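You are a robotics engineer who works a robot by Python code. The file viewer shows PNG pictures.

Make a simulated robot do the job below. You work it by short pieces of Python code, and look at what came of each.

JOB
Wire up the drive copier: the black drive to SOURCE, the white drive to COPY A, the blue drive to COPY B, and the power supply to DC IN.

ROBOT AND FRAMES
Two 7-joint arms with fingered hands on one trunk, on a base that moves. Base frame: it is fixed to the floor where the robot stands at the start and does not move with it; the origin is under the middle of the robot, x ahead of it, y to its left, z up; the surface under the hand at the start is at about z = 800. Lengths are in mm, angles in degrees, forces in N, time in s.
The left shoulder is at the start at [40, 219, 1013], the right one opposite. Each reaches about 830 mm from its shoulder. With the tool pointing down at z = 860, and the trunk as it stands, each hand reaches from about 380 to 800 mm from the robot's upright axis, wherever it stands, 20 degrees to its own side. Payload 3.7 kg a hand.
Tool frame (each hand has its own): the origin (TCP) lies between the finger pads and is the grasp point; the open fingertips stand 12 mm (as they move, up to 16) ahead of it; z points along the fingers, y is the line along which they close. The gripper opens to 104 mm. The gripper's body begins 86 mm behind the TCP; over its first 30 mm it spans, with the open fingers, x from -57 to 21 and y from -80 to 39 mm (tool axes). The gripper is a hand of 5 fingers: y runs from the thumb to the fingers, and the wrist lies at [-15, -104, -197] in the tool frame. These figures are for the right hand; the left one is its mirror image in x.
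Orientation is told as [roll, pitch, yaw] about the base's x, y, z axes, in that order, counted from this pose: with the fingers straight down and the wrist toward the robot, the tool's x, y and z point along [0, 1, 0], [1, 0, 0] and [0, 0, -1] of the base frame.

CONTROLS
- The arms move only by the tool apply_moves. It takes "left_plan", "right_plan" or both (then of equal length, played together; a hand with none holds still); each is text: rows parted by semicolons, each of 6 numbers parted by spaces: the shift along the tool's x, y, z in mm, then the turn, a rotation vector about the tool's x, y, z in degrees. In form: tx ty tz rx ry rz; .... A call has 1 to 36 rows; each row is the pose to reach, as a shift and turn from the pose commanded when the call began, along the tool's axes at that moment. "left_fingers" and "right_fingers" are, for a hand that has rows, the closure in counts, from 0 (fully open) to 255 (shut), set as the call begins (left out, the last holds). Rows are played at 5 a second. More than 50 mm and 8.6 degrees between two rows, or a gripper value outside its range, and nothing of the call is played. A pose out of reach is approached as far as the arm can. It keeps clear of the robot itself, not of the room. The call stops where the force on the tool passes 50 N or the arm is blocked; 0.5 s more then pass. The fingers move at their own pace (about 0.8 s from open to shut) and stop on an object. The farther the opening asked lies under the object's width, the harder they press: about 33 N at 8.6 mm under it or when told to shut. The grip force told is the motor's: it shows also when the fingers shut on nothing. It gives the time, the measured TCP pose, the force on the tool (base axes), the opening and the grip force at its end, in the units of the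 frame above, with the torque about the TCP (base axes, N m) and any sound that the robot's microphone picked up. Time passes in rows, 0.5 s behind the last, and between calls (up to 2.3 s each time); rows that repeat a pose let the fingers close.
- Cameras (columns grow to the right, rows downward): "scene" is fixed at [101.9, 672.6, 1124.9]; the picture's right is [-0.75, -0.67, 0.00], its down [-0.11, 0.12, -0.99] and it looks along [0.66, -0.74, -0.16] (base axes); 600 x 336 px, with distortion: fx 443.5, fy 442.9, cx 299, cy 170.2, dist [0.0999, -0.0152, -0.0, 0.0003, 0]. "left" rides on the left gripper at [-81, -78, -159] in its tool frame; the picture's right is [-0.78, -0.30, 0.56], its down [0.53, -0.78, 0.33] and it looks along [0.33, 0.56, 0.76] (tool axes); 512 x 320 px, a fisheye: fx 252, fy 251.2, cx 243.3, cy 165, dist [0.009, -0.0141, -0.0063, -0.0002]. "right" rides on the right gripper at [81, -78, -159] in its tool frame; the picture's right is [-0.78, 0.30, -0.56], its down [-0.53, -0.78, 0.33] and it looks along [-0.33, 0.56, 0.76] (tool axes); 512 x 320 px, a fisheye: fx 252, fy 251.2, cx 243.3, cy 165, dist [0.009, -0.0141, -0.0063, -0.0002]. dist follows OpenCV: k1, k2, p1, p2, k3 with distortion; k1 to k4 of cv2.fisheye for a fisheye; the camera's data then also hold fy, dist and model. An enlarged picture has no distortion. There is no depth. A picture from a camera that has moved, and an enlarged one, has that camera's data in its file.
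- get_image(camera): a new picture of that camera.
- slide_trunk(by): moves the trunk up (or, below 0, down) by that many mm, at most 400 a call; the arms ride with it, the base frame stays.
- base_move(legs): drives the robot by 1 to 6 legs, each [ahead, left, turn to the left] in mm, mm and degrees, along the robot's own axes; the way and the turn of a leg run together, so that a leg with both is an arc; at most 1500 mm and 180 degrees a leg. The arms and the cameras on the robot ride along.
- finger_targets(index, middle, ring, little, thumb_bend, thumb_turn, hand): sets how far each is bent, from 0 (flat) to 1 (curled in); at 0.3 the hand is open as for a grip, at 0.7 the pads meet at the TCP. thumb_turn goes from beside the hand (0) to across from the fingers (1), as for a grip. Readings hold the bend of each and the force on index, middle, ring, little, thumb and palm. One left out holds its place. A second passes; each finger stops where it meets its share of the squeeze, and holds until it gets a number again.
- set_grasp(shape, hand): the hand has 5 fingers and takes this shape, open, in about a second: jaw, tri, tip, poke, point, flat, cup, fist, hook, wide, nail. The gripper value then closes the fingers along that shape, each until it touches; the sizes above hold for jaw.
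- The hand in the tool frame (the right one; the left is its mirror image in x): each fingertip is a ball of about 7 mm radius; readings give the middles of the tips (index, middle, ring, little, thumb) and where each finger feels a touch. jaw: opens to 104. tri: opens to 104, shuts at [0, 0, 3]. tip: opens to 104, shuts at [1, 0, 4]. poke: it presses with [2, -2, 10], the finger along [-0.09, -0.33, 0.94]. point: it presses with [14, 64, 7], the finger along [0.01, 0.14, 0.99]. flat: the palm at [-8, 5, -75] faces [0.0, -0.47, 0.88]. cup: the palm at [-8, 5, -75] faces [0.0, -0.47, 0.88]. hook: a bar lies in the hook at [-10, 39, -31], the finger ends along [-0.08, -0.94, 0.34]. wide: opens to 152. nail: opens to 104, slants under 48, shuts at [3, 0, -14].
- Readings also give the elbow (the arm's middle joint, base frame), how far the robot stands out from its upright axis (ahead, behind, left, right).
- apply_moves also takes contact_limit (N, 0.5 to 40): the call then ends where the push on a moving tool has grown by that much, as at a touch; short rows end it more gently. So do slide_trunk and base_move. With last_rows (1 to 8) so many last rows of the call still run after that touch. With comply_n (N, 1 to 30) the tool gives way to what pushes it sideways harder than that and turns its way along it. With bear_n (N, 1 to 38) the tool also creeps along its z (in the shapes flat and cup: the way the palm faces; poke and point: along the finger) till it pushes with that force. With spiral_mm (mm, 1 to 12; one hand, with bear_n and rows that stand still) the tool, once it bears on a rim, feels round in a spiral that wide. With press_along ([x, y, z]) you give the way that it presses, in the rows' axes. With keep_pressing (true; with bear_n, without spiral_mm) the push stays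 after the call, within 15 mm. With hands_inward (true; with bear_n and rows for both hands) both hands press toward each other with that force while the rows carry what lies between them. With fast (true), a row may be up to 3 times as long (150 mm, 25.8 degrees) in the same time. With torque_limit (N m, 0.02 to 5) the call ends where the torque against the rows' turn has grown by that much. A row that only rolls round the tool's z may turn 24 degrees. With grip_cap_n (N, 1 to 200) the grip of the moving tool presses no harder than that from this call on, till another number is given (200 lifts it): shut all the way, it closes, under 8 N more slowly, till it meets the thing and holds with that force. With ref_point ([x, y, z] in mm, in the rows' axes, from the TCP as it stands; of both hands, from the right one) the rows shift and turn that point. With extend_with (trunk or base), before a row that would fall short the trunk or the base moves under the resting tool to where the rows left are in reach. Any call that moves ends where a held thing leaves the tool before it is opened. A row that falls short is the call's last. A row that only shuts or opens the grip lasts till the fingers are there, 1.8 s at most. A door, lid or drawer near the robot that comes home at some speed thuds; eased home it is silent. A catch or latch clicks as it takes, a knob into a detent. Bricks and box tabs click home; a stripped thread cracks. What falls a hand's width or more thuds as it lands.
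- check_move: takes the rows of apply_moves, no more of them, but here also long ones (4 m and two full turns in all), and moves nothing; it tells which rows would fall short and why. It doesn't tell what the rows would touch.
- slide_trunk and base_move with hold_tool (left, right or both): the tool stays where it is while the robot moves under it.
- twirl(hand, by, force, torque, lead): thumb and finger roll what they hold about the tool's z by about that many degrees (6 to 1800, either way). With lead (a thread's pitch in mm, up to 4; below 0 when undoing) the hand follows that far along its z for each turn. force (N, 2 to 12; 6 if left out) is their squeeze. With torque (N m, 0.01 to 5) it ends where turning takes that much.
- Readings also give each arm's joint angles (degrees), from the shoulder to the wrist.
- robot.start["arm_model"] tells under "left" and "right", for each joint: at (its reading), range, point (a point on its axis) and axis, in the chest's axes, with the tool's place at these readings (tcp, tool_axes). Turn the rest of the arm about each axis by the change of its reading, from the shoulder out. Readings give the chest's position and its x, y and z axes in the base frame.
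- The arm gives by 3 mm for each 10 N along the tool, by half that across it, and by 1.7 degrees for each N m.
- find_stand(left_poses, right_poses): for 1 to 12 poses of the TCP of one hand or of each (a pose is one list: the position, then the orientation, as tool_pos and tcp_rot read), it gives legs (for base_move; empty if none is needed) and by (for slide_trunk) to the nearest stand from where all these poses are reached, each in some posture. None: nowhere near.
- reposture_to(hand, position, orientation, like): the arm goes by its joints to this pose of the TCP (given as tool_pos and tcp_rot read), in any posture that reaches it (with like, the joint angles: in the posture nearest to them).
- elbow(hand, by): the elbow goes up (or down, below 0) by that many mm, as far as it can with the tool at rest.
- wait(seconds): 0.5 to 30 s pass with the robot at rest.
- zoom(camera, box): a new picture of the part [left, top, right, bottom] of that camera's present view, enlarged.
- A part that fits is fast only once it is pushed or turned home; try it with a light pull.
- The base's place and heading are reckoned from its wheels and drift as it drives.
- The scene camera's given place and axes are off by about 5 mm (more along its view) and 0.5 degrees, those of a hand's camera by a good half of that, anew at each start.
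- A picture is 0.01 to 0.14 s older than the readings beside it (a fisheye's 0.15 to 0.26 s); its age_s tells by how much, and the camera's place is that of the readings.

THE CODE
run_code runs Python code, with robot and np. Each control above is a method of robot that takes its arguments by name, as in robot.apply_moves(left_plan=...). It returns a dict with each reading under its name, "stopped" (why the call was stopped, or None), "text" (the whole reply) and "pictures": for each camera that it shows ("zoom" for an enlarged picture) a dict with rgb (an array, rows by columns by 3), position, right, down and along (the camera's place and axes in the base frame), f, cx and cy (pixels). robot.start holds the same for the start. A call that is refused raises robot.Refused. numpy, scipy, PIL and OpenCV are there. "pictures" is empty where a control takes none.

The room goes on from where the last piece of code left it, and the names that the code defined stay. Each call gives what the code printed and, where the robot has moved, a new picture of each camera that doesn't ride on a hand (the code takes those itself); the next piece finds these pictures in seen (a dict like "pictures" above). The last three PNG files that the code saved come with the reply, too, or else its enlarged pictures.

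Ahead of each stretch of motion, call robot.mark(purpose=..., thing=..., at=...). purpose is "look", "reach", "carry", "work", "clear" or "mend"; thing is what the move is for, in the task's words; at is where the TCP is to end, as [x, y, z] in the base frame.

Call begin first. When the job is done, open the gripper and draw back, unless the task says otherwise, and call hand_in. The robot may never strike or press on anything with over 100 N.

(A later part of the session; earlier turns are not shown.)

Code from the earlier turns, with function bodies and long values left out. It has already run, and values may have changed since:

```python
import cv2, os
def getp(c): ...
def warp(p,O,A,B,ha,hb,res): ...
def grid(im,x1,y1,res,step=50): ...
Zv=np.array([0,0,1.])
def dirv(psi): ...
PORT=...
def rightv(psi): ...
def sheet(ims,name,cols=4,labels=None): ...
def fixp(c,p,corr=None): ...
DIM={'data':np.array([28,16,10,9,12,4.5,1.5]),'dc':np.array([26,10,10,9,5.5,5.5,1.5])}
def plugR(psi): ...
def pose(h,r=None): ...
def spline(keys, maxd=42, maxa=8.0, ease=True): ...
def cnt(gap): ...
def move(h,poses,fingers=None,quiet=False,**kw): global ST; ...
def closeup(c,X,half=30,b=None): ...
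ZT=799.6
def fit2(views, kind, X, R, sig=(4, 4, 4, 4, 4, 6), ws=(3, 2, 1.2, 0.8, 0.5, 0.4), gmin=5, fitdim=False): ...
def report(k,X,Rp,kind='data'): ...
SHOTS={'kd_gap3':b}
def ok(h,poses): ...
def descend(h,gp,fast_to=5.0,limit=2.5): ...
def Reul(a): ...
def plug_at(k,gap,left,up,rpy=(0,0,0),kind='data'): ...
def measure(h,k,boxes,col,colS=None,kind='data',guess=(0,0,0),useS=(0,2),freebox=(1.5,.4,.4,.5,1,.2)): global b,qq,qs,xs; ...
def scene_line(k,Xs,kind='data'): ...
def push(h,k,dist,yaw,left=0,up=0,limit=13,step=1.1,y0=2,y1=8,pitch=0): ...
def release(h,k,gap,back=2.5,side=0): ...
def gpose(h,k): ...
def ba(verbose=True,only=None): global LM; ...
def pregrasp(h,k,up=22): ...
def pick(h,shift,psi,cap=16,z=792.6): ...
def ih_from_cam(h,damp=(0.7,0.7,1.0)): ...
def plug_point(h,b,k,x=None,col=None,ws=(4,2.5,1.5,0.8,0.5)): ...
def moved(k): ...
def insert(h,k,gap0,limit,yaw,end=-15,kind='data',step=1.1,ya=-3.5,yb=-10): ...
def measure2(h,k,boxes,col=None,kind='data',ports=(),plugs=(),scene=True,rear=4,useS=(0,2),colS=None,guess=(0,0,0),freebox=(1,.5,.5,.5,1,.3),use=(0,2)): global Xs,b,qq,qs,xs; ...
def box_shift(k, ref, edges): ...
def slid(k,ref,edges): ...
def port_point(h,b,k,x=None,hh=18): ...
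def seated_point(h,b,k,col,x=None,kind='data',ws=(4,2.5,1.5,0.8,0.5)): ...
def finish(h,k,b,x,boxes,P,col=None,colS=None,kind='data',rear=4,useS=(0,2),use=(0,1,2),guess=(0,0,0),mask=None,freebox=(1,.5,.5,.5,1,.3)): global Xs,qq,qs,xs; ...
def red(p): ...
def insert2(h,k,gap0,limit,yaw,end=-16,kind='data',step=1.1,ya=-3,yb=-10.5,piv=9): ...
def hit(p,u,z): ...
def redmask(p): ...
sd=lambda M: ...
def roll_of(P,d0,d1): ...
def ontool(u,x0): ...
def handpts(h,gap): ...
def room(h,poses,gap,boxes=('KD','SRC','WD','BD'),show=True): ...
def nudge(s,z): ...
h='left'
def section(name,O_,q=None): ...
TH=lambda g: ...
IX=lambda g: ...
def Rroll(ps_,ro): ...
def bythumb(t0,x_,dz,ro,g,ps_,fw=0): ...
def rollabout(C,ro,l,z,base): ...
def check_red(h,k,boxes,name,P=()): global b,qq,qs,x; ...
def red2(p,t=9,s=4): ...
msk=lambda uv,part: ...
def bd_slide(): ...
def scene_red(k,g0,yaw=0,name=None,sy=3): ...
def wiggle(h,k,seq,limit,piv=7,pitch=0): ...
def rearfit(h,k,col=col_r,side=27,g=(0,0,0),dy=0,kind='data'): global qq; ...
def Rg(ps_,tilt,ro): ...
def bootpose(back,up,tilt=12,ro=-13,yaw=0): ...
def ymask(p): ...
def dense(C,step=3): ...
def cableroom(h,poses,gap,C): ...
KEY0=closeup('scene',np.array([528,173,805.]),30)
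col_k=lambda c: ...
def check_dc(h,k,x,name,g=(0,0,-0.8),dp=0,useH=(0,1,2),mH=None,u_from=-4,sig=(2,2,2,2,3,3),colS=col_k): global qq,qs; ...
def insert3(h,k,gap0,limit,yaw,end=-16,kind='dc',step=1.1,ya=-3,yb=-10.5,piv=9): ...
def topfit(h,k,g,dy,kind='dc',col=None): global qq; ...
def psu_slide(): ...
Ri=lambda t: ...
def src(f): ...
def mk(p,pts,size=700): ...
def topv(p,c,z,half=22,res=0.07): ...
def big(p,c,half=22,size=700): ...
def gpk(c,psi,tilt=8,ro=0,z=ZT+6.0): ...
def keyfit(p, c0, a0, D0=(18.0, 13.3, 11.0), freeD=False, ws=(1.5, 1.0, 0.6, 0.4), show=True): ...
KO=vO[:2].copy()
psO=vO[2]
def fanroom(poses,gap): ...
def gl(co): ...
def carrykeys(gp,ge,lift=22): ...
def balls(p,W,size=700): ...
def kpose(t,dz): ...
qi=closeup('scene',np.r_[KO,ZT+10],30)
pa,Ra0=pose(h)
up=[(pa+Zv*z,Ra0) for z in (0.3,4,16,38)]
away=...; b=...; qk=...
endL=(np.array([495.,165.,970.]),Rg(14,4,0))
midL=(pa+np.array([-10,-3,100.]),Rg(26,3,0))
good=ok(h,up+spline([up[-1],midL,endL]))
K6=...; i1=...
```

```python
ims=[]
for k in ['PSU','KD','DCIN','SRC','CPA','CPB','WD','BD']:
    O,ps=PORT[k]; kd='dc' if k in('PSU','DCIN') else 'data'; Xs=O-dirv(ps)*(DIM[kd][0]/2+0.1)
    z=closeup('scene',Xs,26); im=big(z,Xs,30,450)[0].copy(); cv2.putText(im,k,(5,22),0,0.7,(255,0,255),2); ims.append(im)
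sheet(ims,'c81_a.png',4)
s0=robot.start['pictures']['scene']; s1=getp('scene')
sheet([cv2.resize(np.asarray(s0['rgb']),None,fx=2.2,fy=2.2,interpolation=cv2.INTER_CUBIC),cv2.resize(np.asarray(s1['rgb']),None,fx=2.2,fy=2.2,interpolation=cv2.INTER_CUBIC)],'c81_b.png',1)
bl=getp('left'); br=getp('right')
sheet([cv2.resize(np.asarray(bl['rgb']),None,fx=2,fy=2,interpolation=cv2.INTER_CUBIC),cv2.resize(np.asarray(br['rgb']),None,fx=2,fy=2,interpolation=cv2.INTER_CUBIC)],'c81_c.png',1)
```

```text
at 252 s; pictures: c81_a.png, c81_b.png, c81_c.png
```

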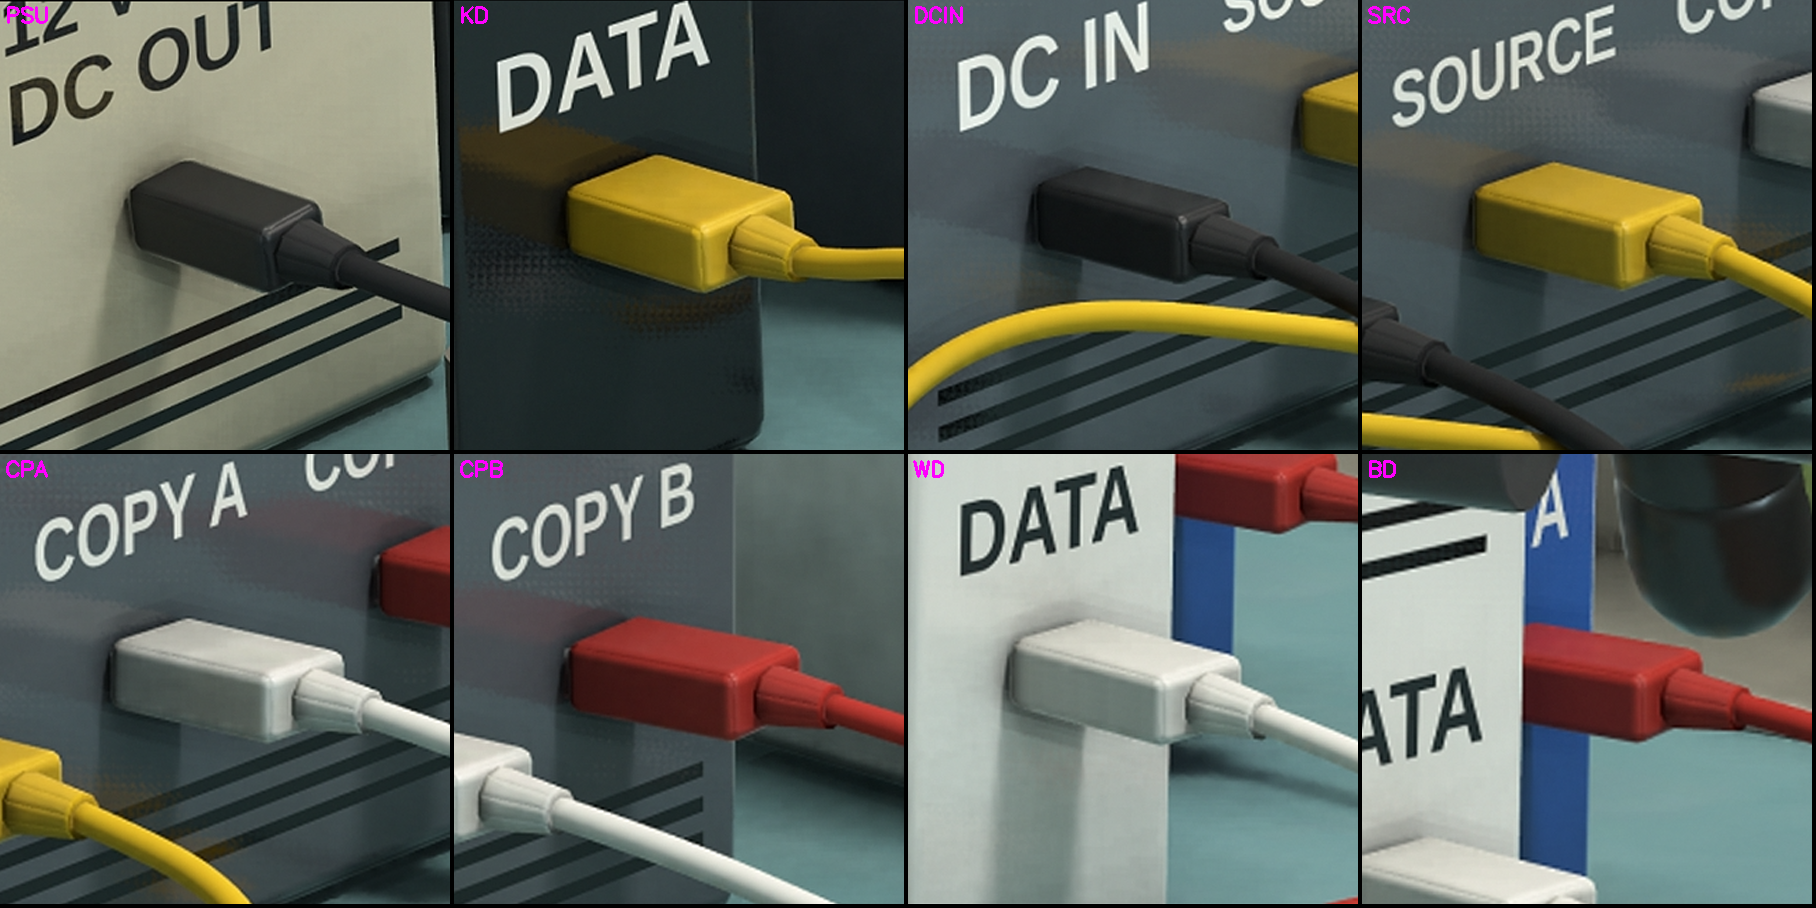

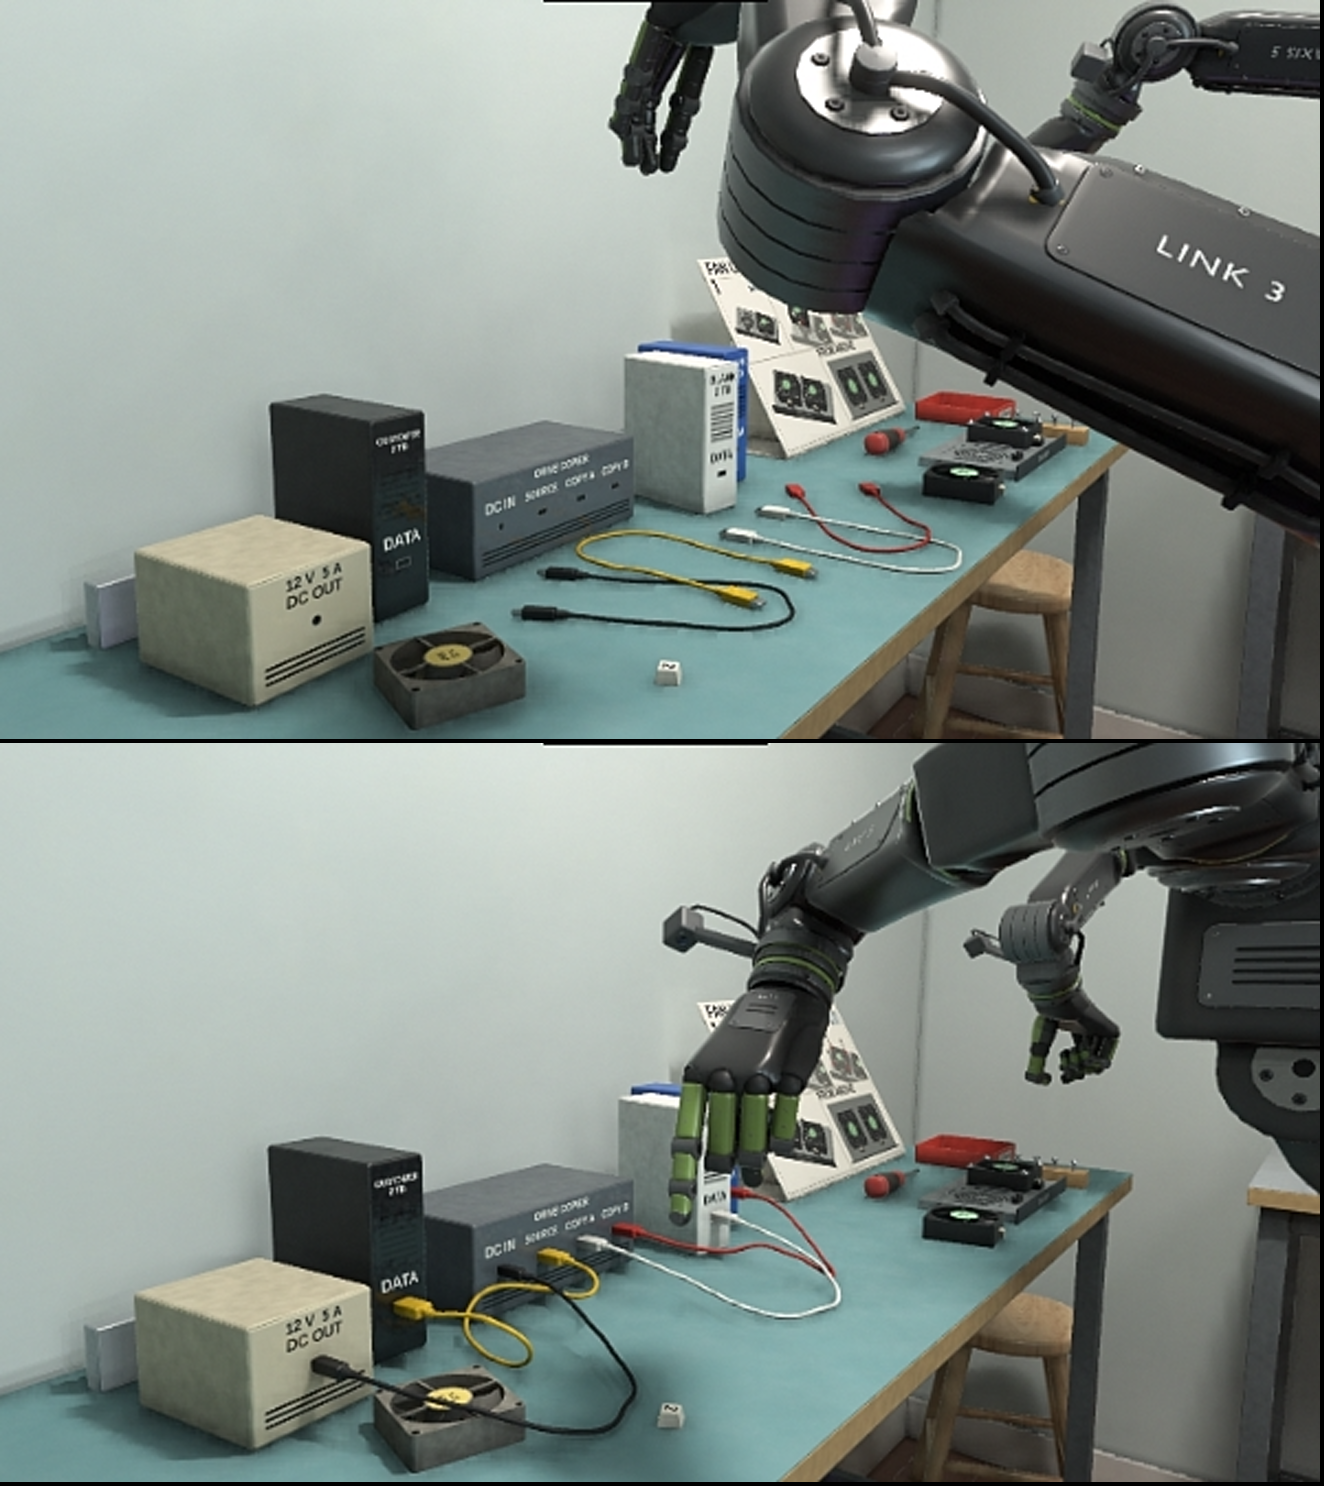

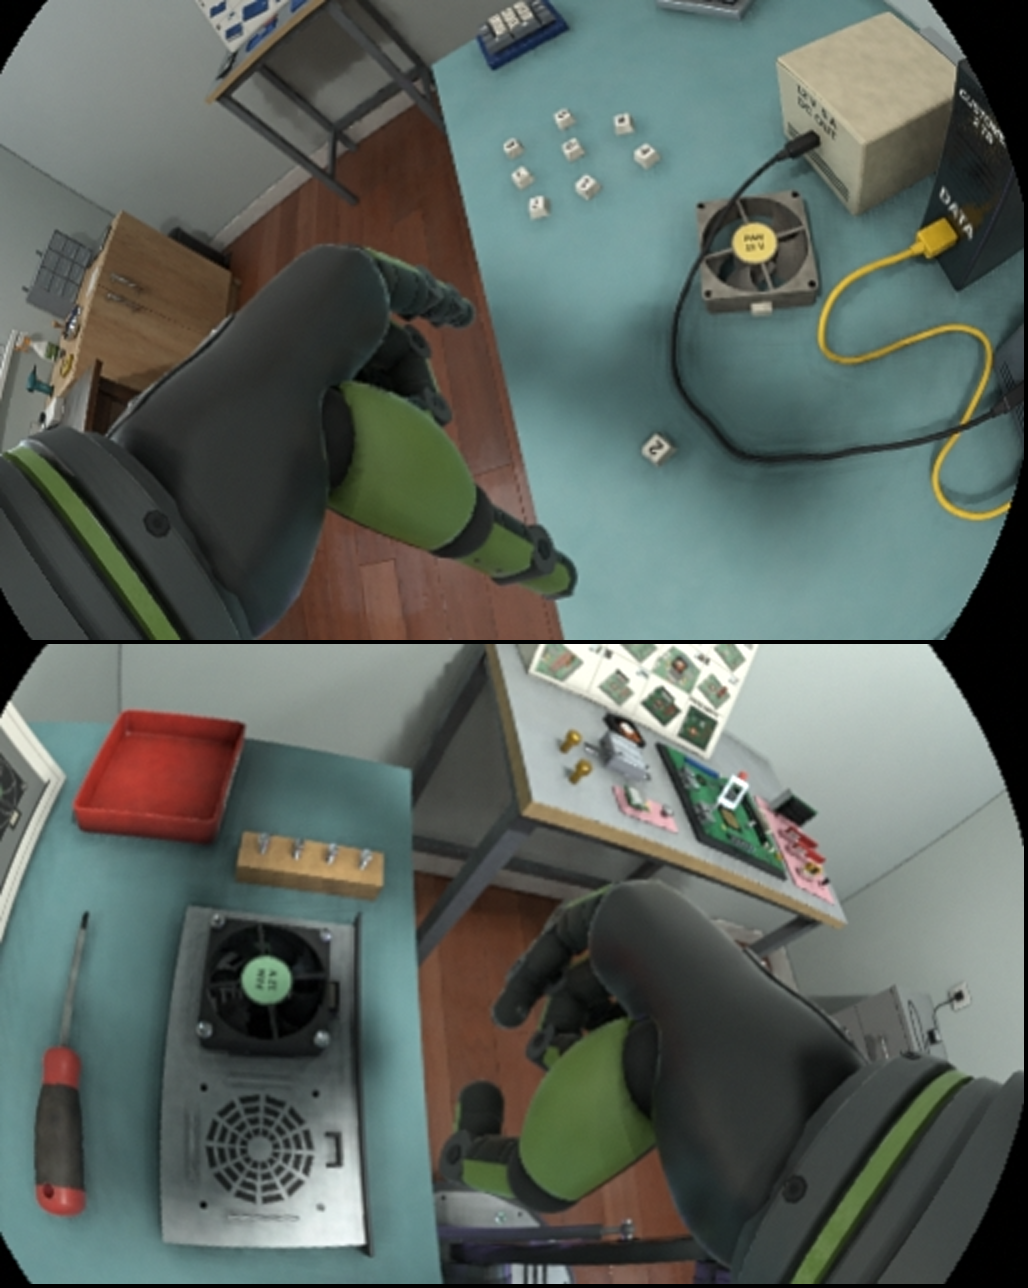

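```python
ims=[]
for k in ['PSU','KD','DCIN','SRC','CPA','CPB','WD','BD']:
    O,ps=PORT[k]; kd='dc' if k in('PSU','DCIN') else 'data'; Xs=O-dirv(ps)*(DIM[kd][0]/2+0.1)
    z=closeup('scene',Xs,26)
    Xa,Ra,data=fit2([(z,(0,2),None,1,None)],kd,Xs,plugR(ps),sig=(2,0.1,0.5,1,1,1),ws=(1.5,1.0,0.7,0.5)); report(k,Xa,Ra,kd)
sl=fixp('left',robot.start['pictures']['left']); nl=closeup('left',np.array([540,390,ZT]),90)
def tv(p):
    im,_=warp(p,[545,380,ZT+10],[0,-1,0],[-1,0,0],110,110,0.35); return grid(im,655,490,0.35,50)
cands=[('start',sl)]+[(n,fixp('left',s)) for n,s in SHOTS.items() if n.startswith('left')][:1]
sheet([tv(p) for n,p in cands]+[tv(nl)],'c82_a.png',3)
```

```text
fit [693.72 335.69 844.79] [ 0.92 -0.53  9.59] [(89, 0.15)] +- [0.16 0.1  0.07 0.75 0.27 0.38] 
tip to PSU: gap -8.9  left 0.4  up 0.2 | roll pitch yaw [ 0.92 -0.53  1.07]
fit [747.77 232.93 845.36] [-1.33  0.42  6.93] [(99, 0.07)] +- [0.14 0.1  0.06 0.32 0.19 0.41] 
tip to KD: gap -8.8  left 0.3  up 0.3 | roll pitch yaw [-1.33  0.42  0.71]
fit [760.16 120.69 844.89] [3.55 0.88 5.54] [(85, 0.12)] +- [0.12 0.1  0.06 0.65 0.23 0.45] 
tip to DCIN: gap -9.5  left -0.3  up -0.3 | roll pitch yaw [ 3.55  0.88 -0.63]
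fit [765.55  65.96 844.97] [1.95 0.18 5.84] [(100, 0.05)] +- [0.11 0.1  0.05 0.25 0.2  0.49] 
tip to SRC: gap -8.8  left -0.1  up 0.1 | roll pitch yaw [ 1.95  0.18 -0.33]
fit [771.14   9.28 844.83] [ 2.7  -0.2   6.05] [(99, 0.04)] +- [0.1  0.1  0.04 0.24 0.19 0.55] 
tip to CPA: gap -8.3  left -0.1  up 0.1 | roll pitch yaw [ 2.7  -0.2  -0.12]
fit [777.04 -47.4  845.23] [1.31 0.59 6.54] [(101, 0.04)] +- [0.1  0.1  0.04 0.24 0.21 0.6 ] 
tip to CPB: gap -8.1  left 0.1  up 0.1 | roll pitch yaw [1.31 0.59 0.37]
fit [ 735.87 -160.27  844.29] [ 0.66  0.03 -3.87] [(69, 0.05)] +- [0.12 0.1  0.05 0.31 0.19 0.6 ] 
tip to WD: gap -9.9  left -0.3  up -0.5 | roll pitch yaw [ 0.66  0.03 -0.89]
fit [ 794.9  -261.07  844.54] [ 1.16 -0.34  5.64] [(86, 0.04)] +- [0.12 0.1  0.04 0.24 0.24 0.75] 
tip to BD: gap -9.6  left -0.2  up -0.2 | roll pitch yaw [ 1.16 -0.34 -0.48]
at 264 s; pictures: c82_a.png
```

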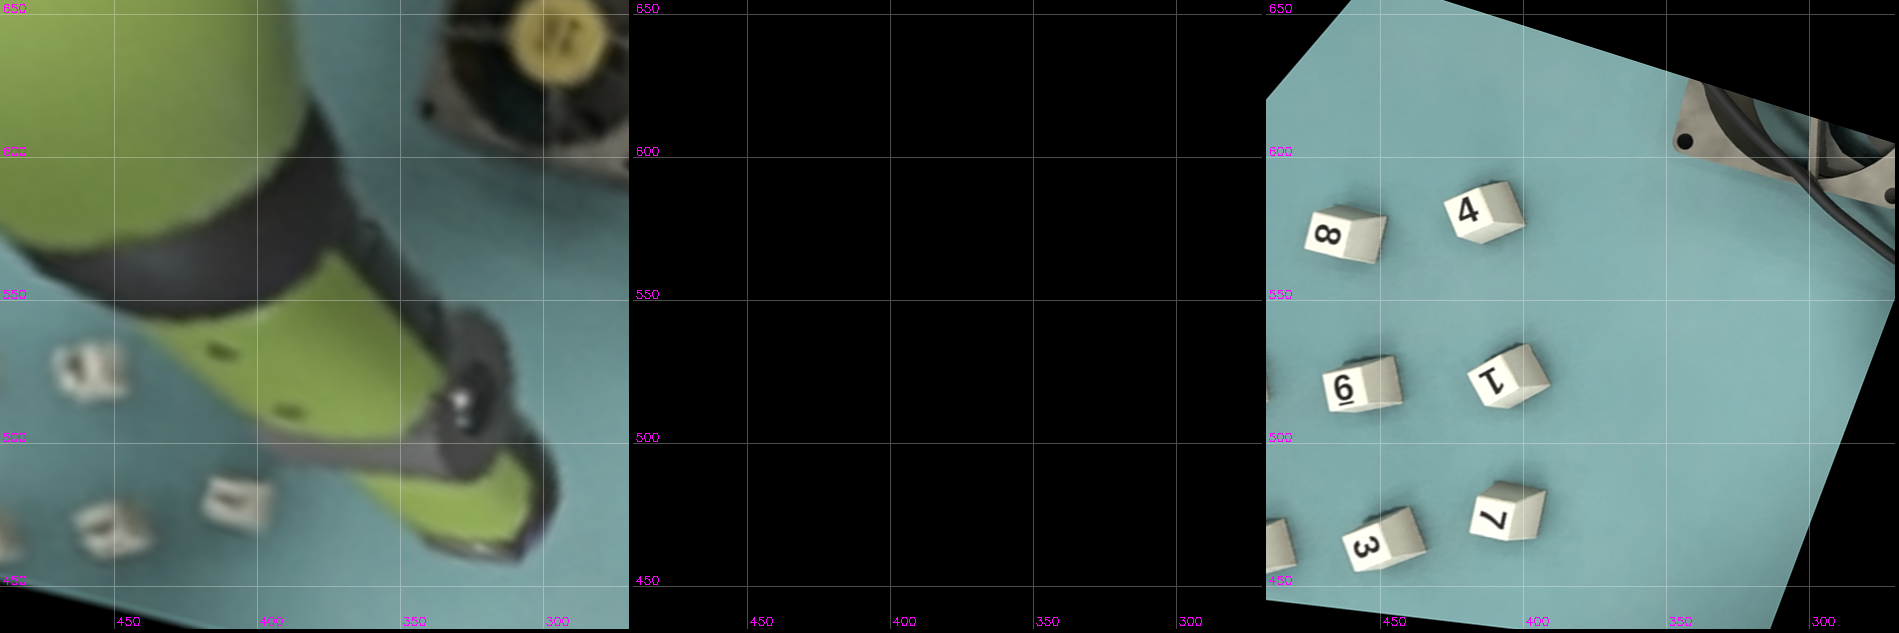

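```python
ims=[]
for k in ['SRC','CPA','CPB','WD','DCIN','PSU']:
    O,ps=PORT[k]; kd='dc' if k in('PSU','DCIN') else 'data'; Xe=O-rightv(ps)*DIM[kd][1]/2
    z=closeup('scene',Xe,12); im=big(z,Xe,11,600)[0].astype(np.float32); im=(255*(im/255)**0.7).astype(np.uint8).copy(); cv2.putText(im,k,(5,22),0,0.7,(255,0,255),2); ims.append(im)
sheet(ims,'c83_a.png',3)
```

```text
at 267 s; pictures: c83_a.png
```

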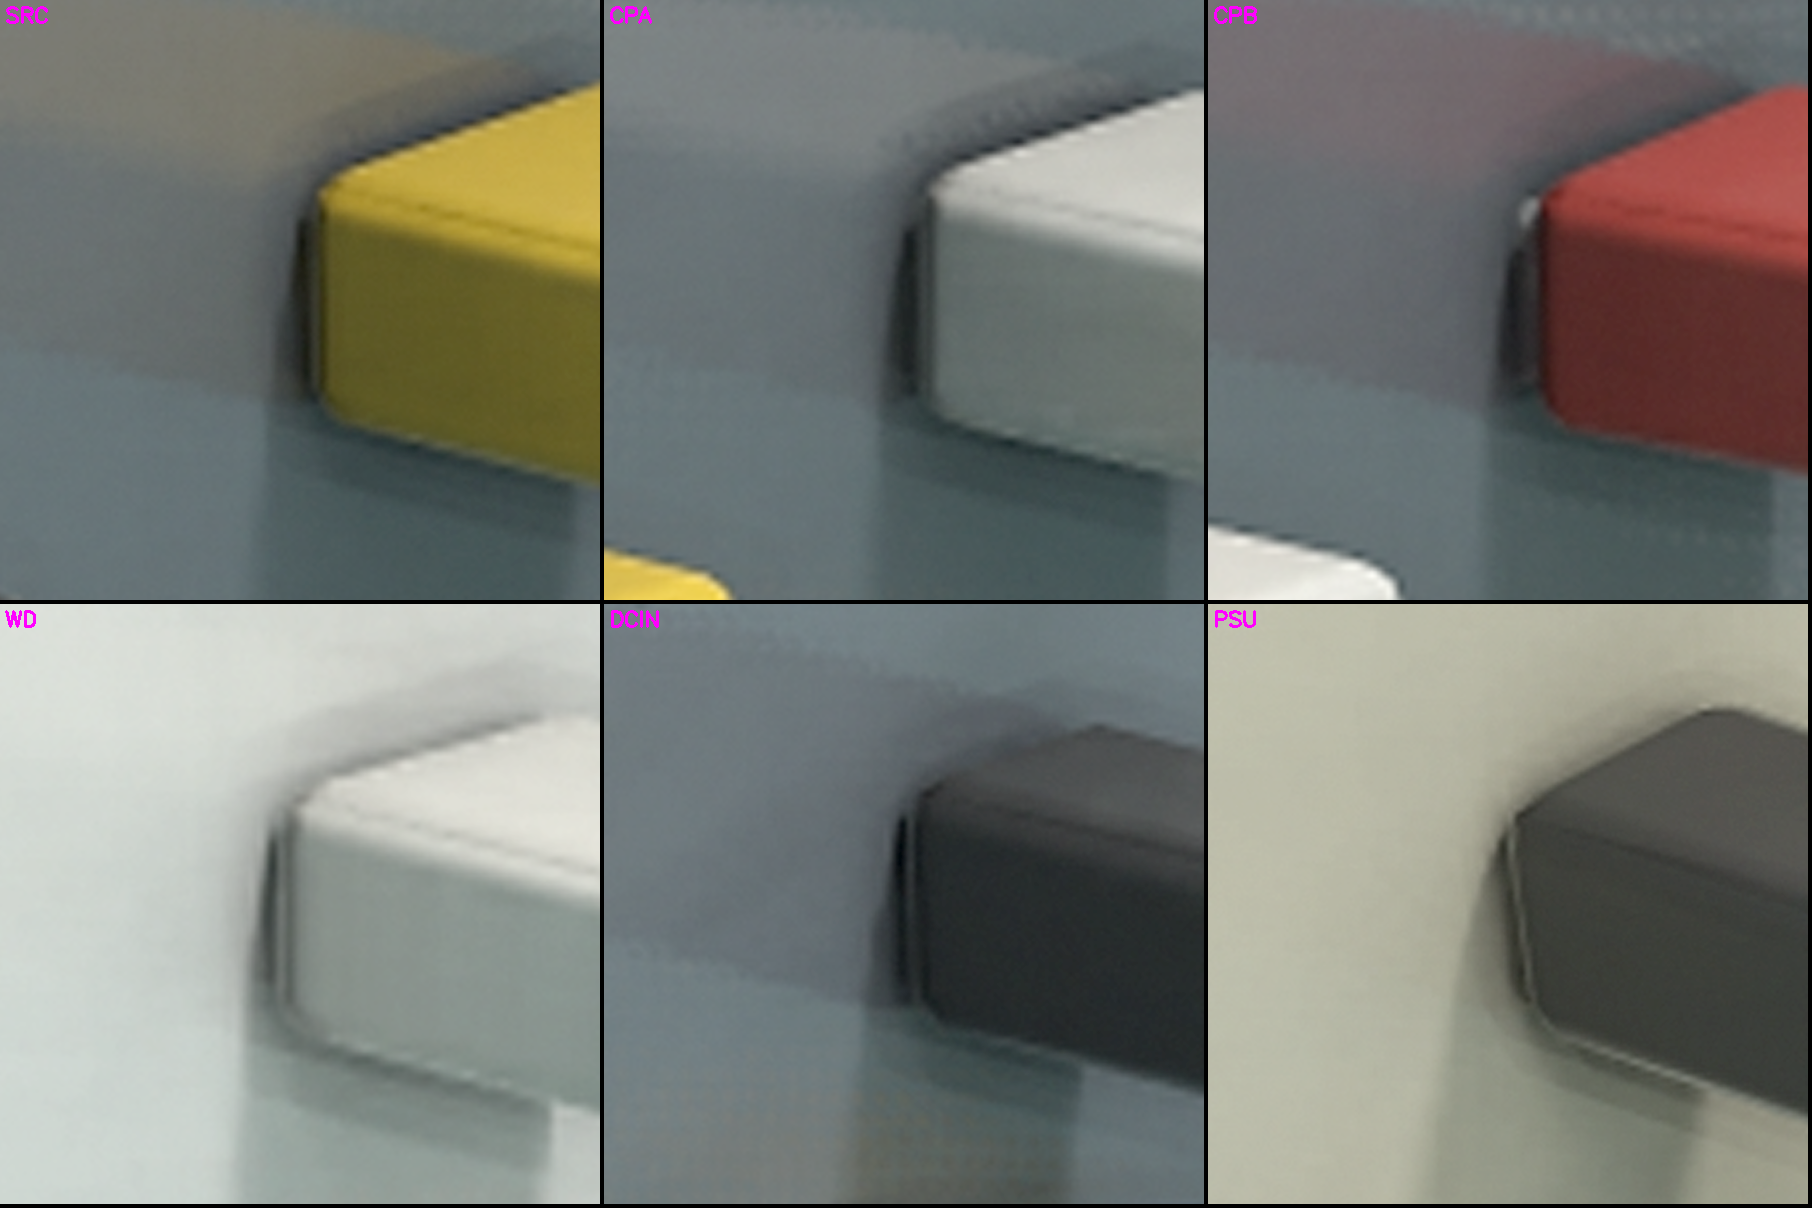

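```python
def depths():
    out={}
    for k in ['SRC','CPA','CPB','BD']:
        O,ps=PORT[k]; Xs=O-dirv(ps)*(DIM['data'][0]/2+0.1); z=closeup('scene',Xs,26)
        Xa,Ra,data=fit2([(z,(0,2),None,1,None)],'data',Xs,plugR(ps),sig=(2,0.1,0.5,1,1,1),ws=(1.5,1.0,0.7,0.5)); out[k]=round(float((Xa-Xs)@dirv(ps)),2)
    return out
boxes_=[[130,200,330,325],[260,170,420,275]]
A_=[robot.zoom(camera='scene',box=bx)['pictures']['zoom'] for bx in boxes_]
print(depths())
import time; time.sleep(3)
print(depths())
B_=[robot.zoom(camera='scene',box=bx)['pictures']['zoom'] for bx in boxes_]
ims=[]
for a_,b_ in zip(A_,B_):
    a1=cv2.GaussianBlur(np.asarray(a_['rgb']).astype(np.float32),(0,0),1); b1=cv2.GaussianBlur(np.asarray(b_['rgb']).astype(np.float32),(0,0),1)
    ims+=[np.asarray(b_['rgb']),np.clip(abs(a1-b1*a1.mean()/b1.mean())*10,0,255).astype(np.uint8)]
sheet(ims,'c84_a.png',2)
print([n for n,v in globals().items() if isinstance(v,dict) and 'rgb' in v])
```

```text
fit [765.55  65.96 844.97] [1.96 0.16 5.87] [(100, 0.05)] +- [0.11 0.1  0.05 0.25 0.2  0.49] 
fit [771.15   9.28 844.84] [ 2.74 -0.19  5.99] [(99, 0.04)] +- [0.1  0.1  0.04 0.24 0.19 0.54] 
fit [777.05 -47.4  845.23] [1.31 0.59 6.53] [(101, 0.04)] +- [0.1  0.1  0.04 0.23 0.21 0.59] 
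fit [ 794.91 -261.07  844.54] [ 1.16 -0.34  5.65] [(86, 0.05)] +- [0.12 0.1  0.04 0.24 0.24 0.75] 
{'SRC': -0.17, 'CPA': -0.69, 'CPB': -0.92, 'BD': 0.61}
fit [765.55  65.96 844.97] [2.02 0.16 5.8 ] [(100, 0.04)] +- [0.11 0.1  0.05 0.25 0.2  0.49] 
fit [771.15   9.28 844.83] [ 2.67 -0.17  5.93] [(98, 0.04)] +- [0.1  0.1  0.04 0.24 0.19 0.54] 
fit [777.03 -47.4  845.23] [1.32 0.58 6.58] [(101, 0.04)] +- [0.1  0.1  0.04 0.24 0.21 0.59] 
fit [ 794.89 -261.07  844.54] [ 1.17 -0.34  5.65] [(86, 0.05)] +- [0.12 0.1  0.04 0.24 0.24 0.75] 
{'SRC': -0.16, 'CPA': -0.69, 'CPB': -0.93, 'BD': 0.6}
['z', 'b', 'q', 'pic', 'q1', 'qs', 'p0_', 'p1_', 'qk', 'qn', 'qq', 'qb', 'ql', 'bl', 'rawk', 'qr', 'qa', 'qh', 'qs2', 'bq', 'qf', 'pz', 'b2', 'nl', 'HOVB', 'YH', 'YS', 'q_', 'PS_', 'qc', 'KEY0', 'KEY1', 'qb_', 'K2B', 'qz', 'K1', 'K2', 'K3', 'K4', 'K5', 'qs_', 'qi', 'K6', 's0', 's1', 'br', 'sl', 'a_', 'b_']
at 279 s; pictures: c84_a.png
```

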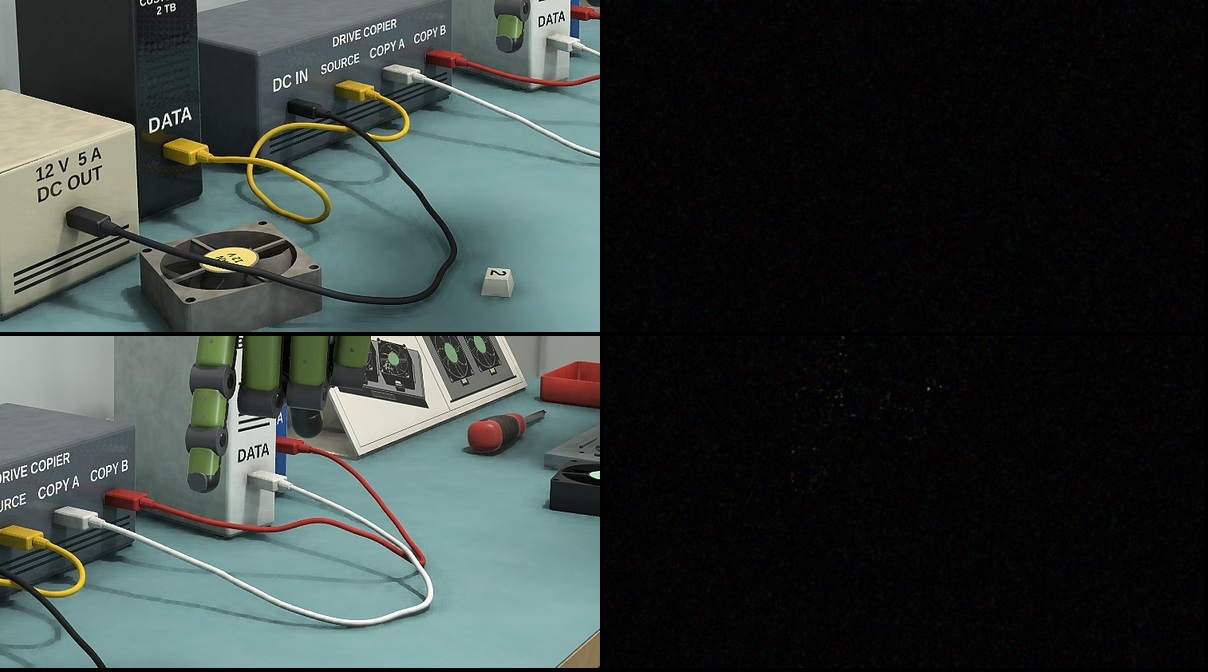

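Request:
hand_in()

```text
Handed in.
```

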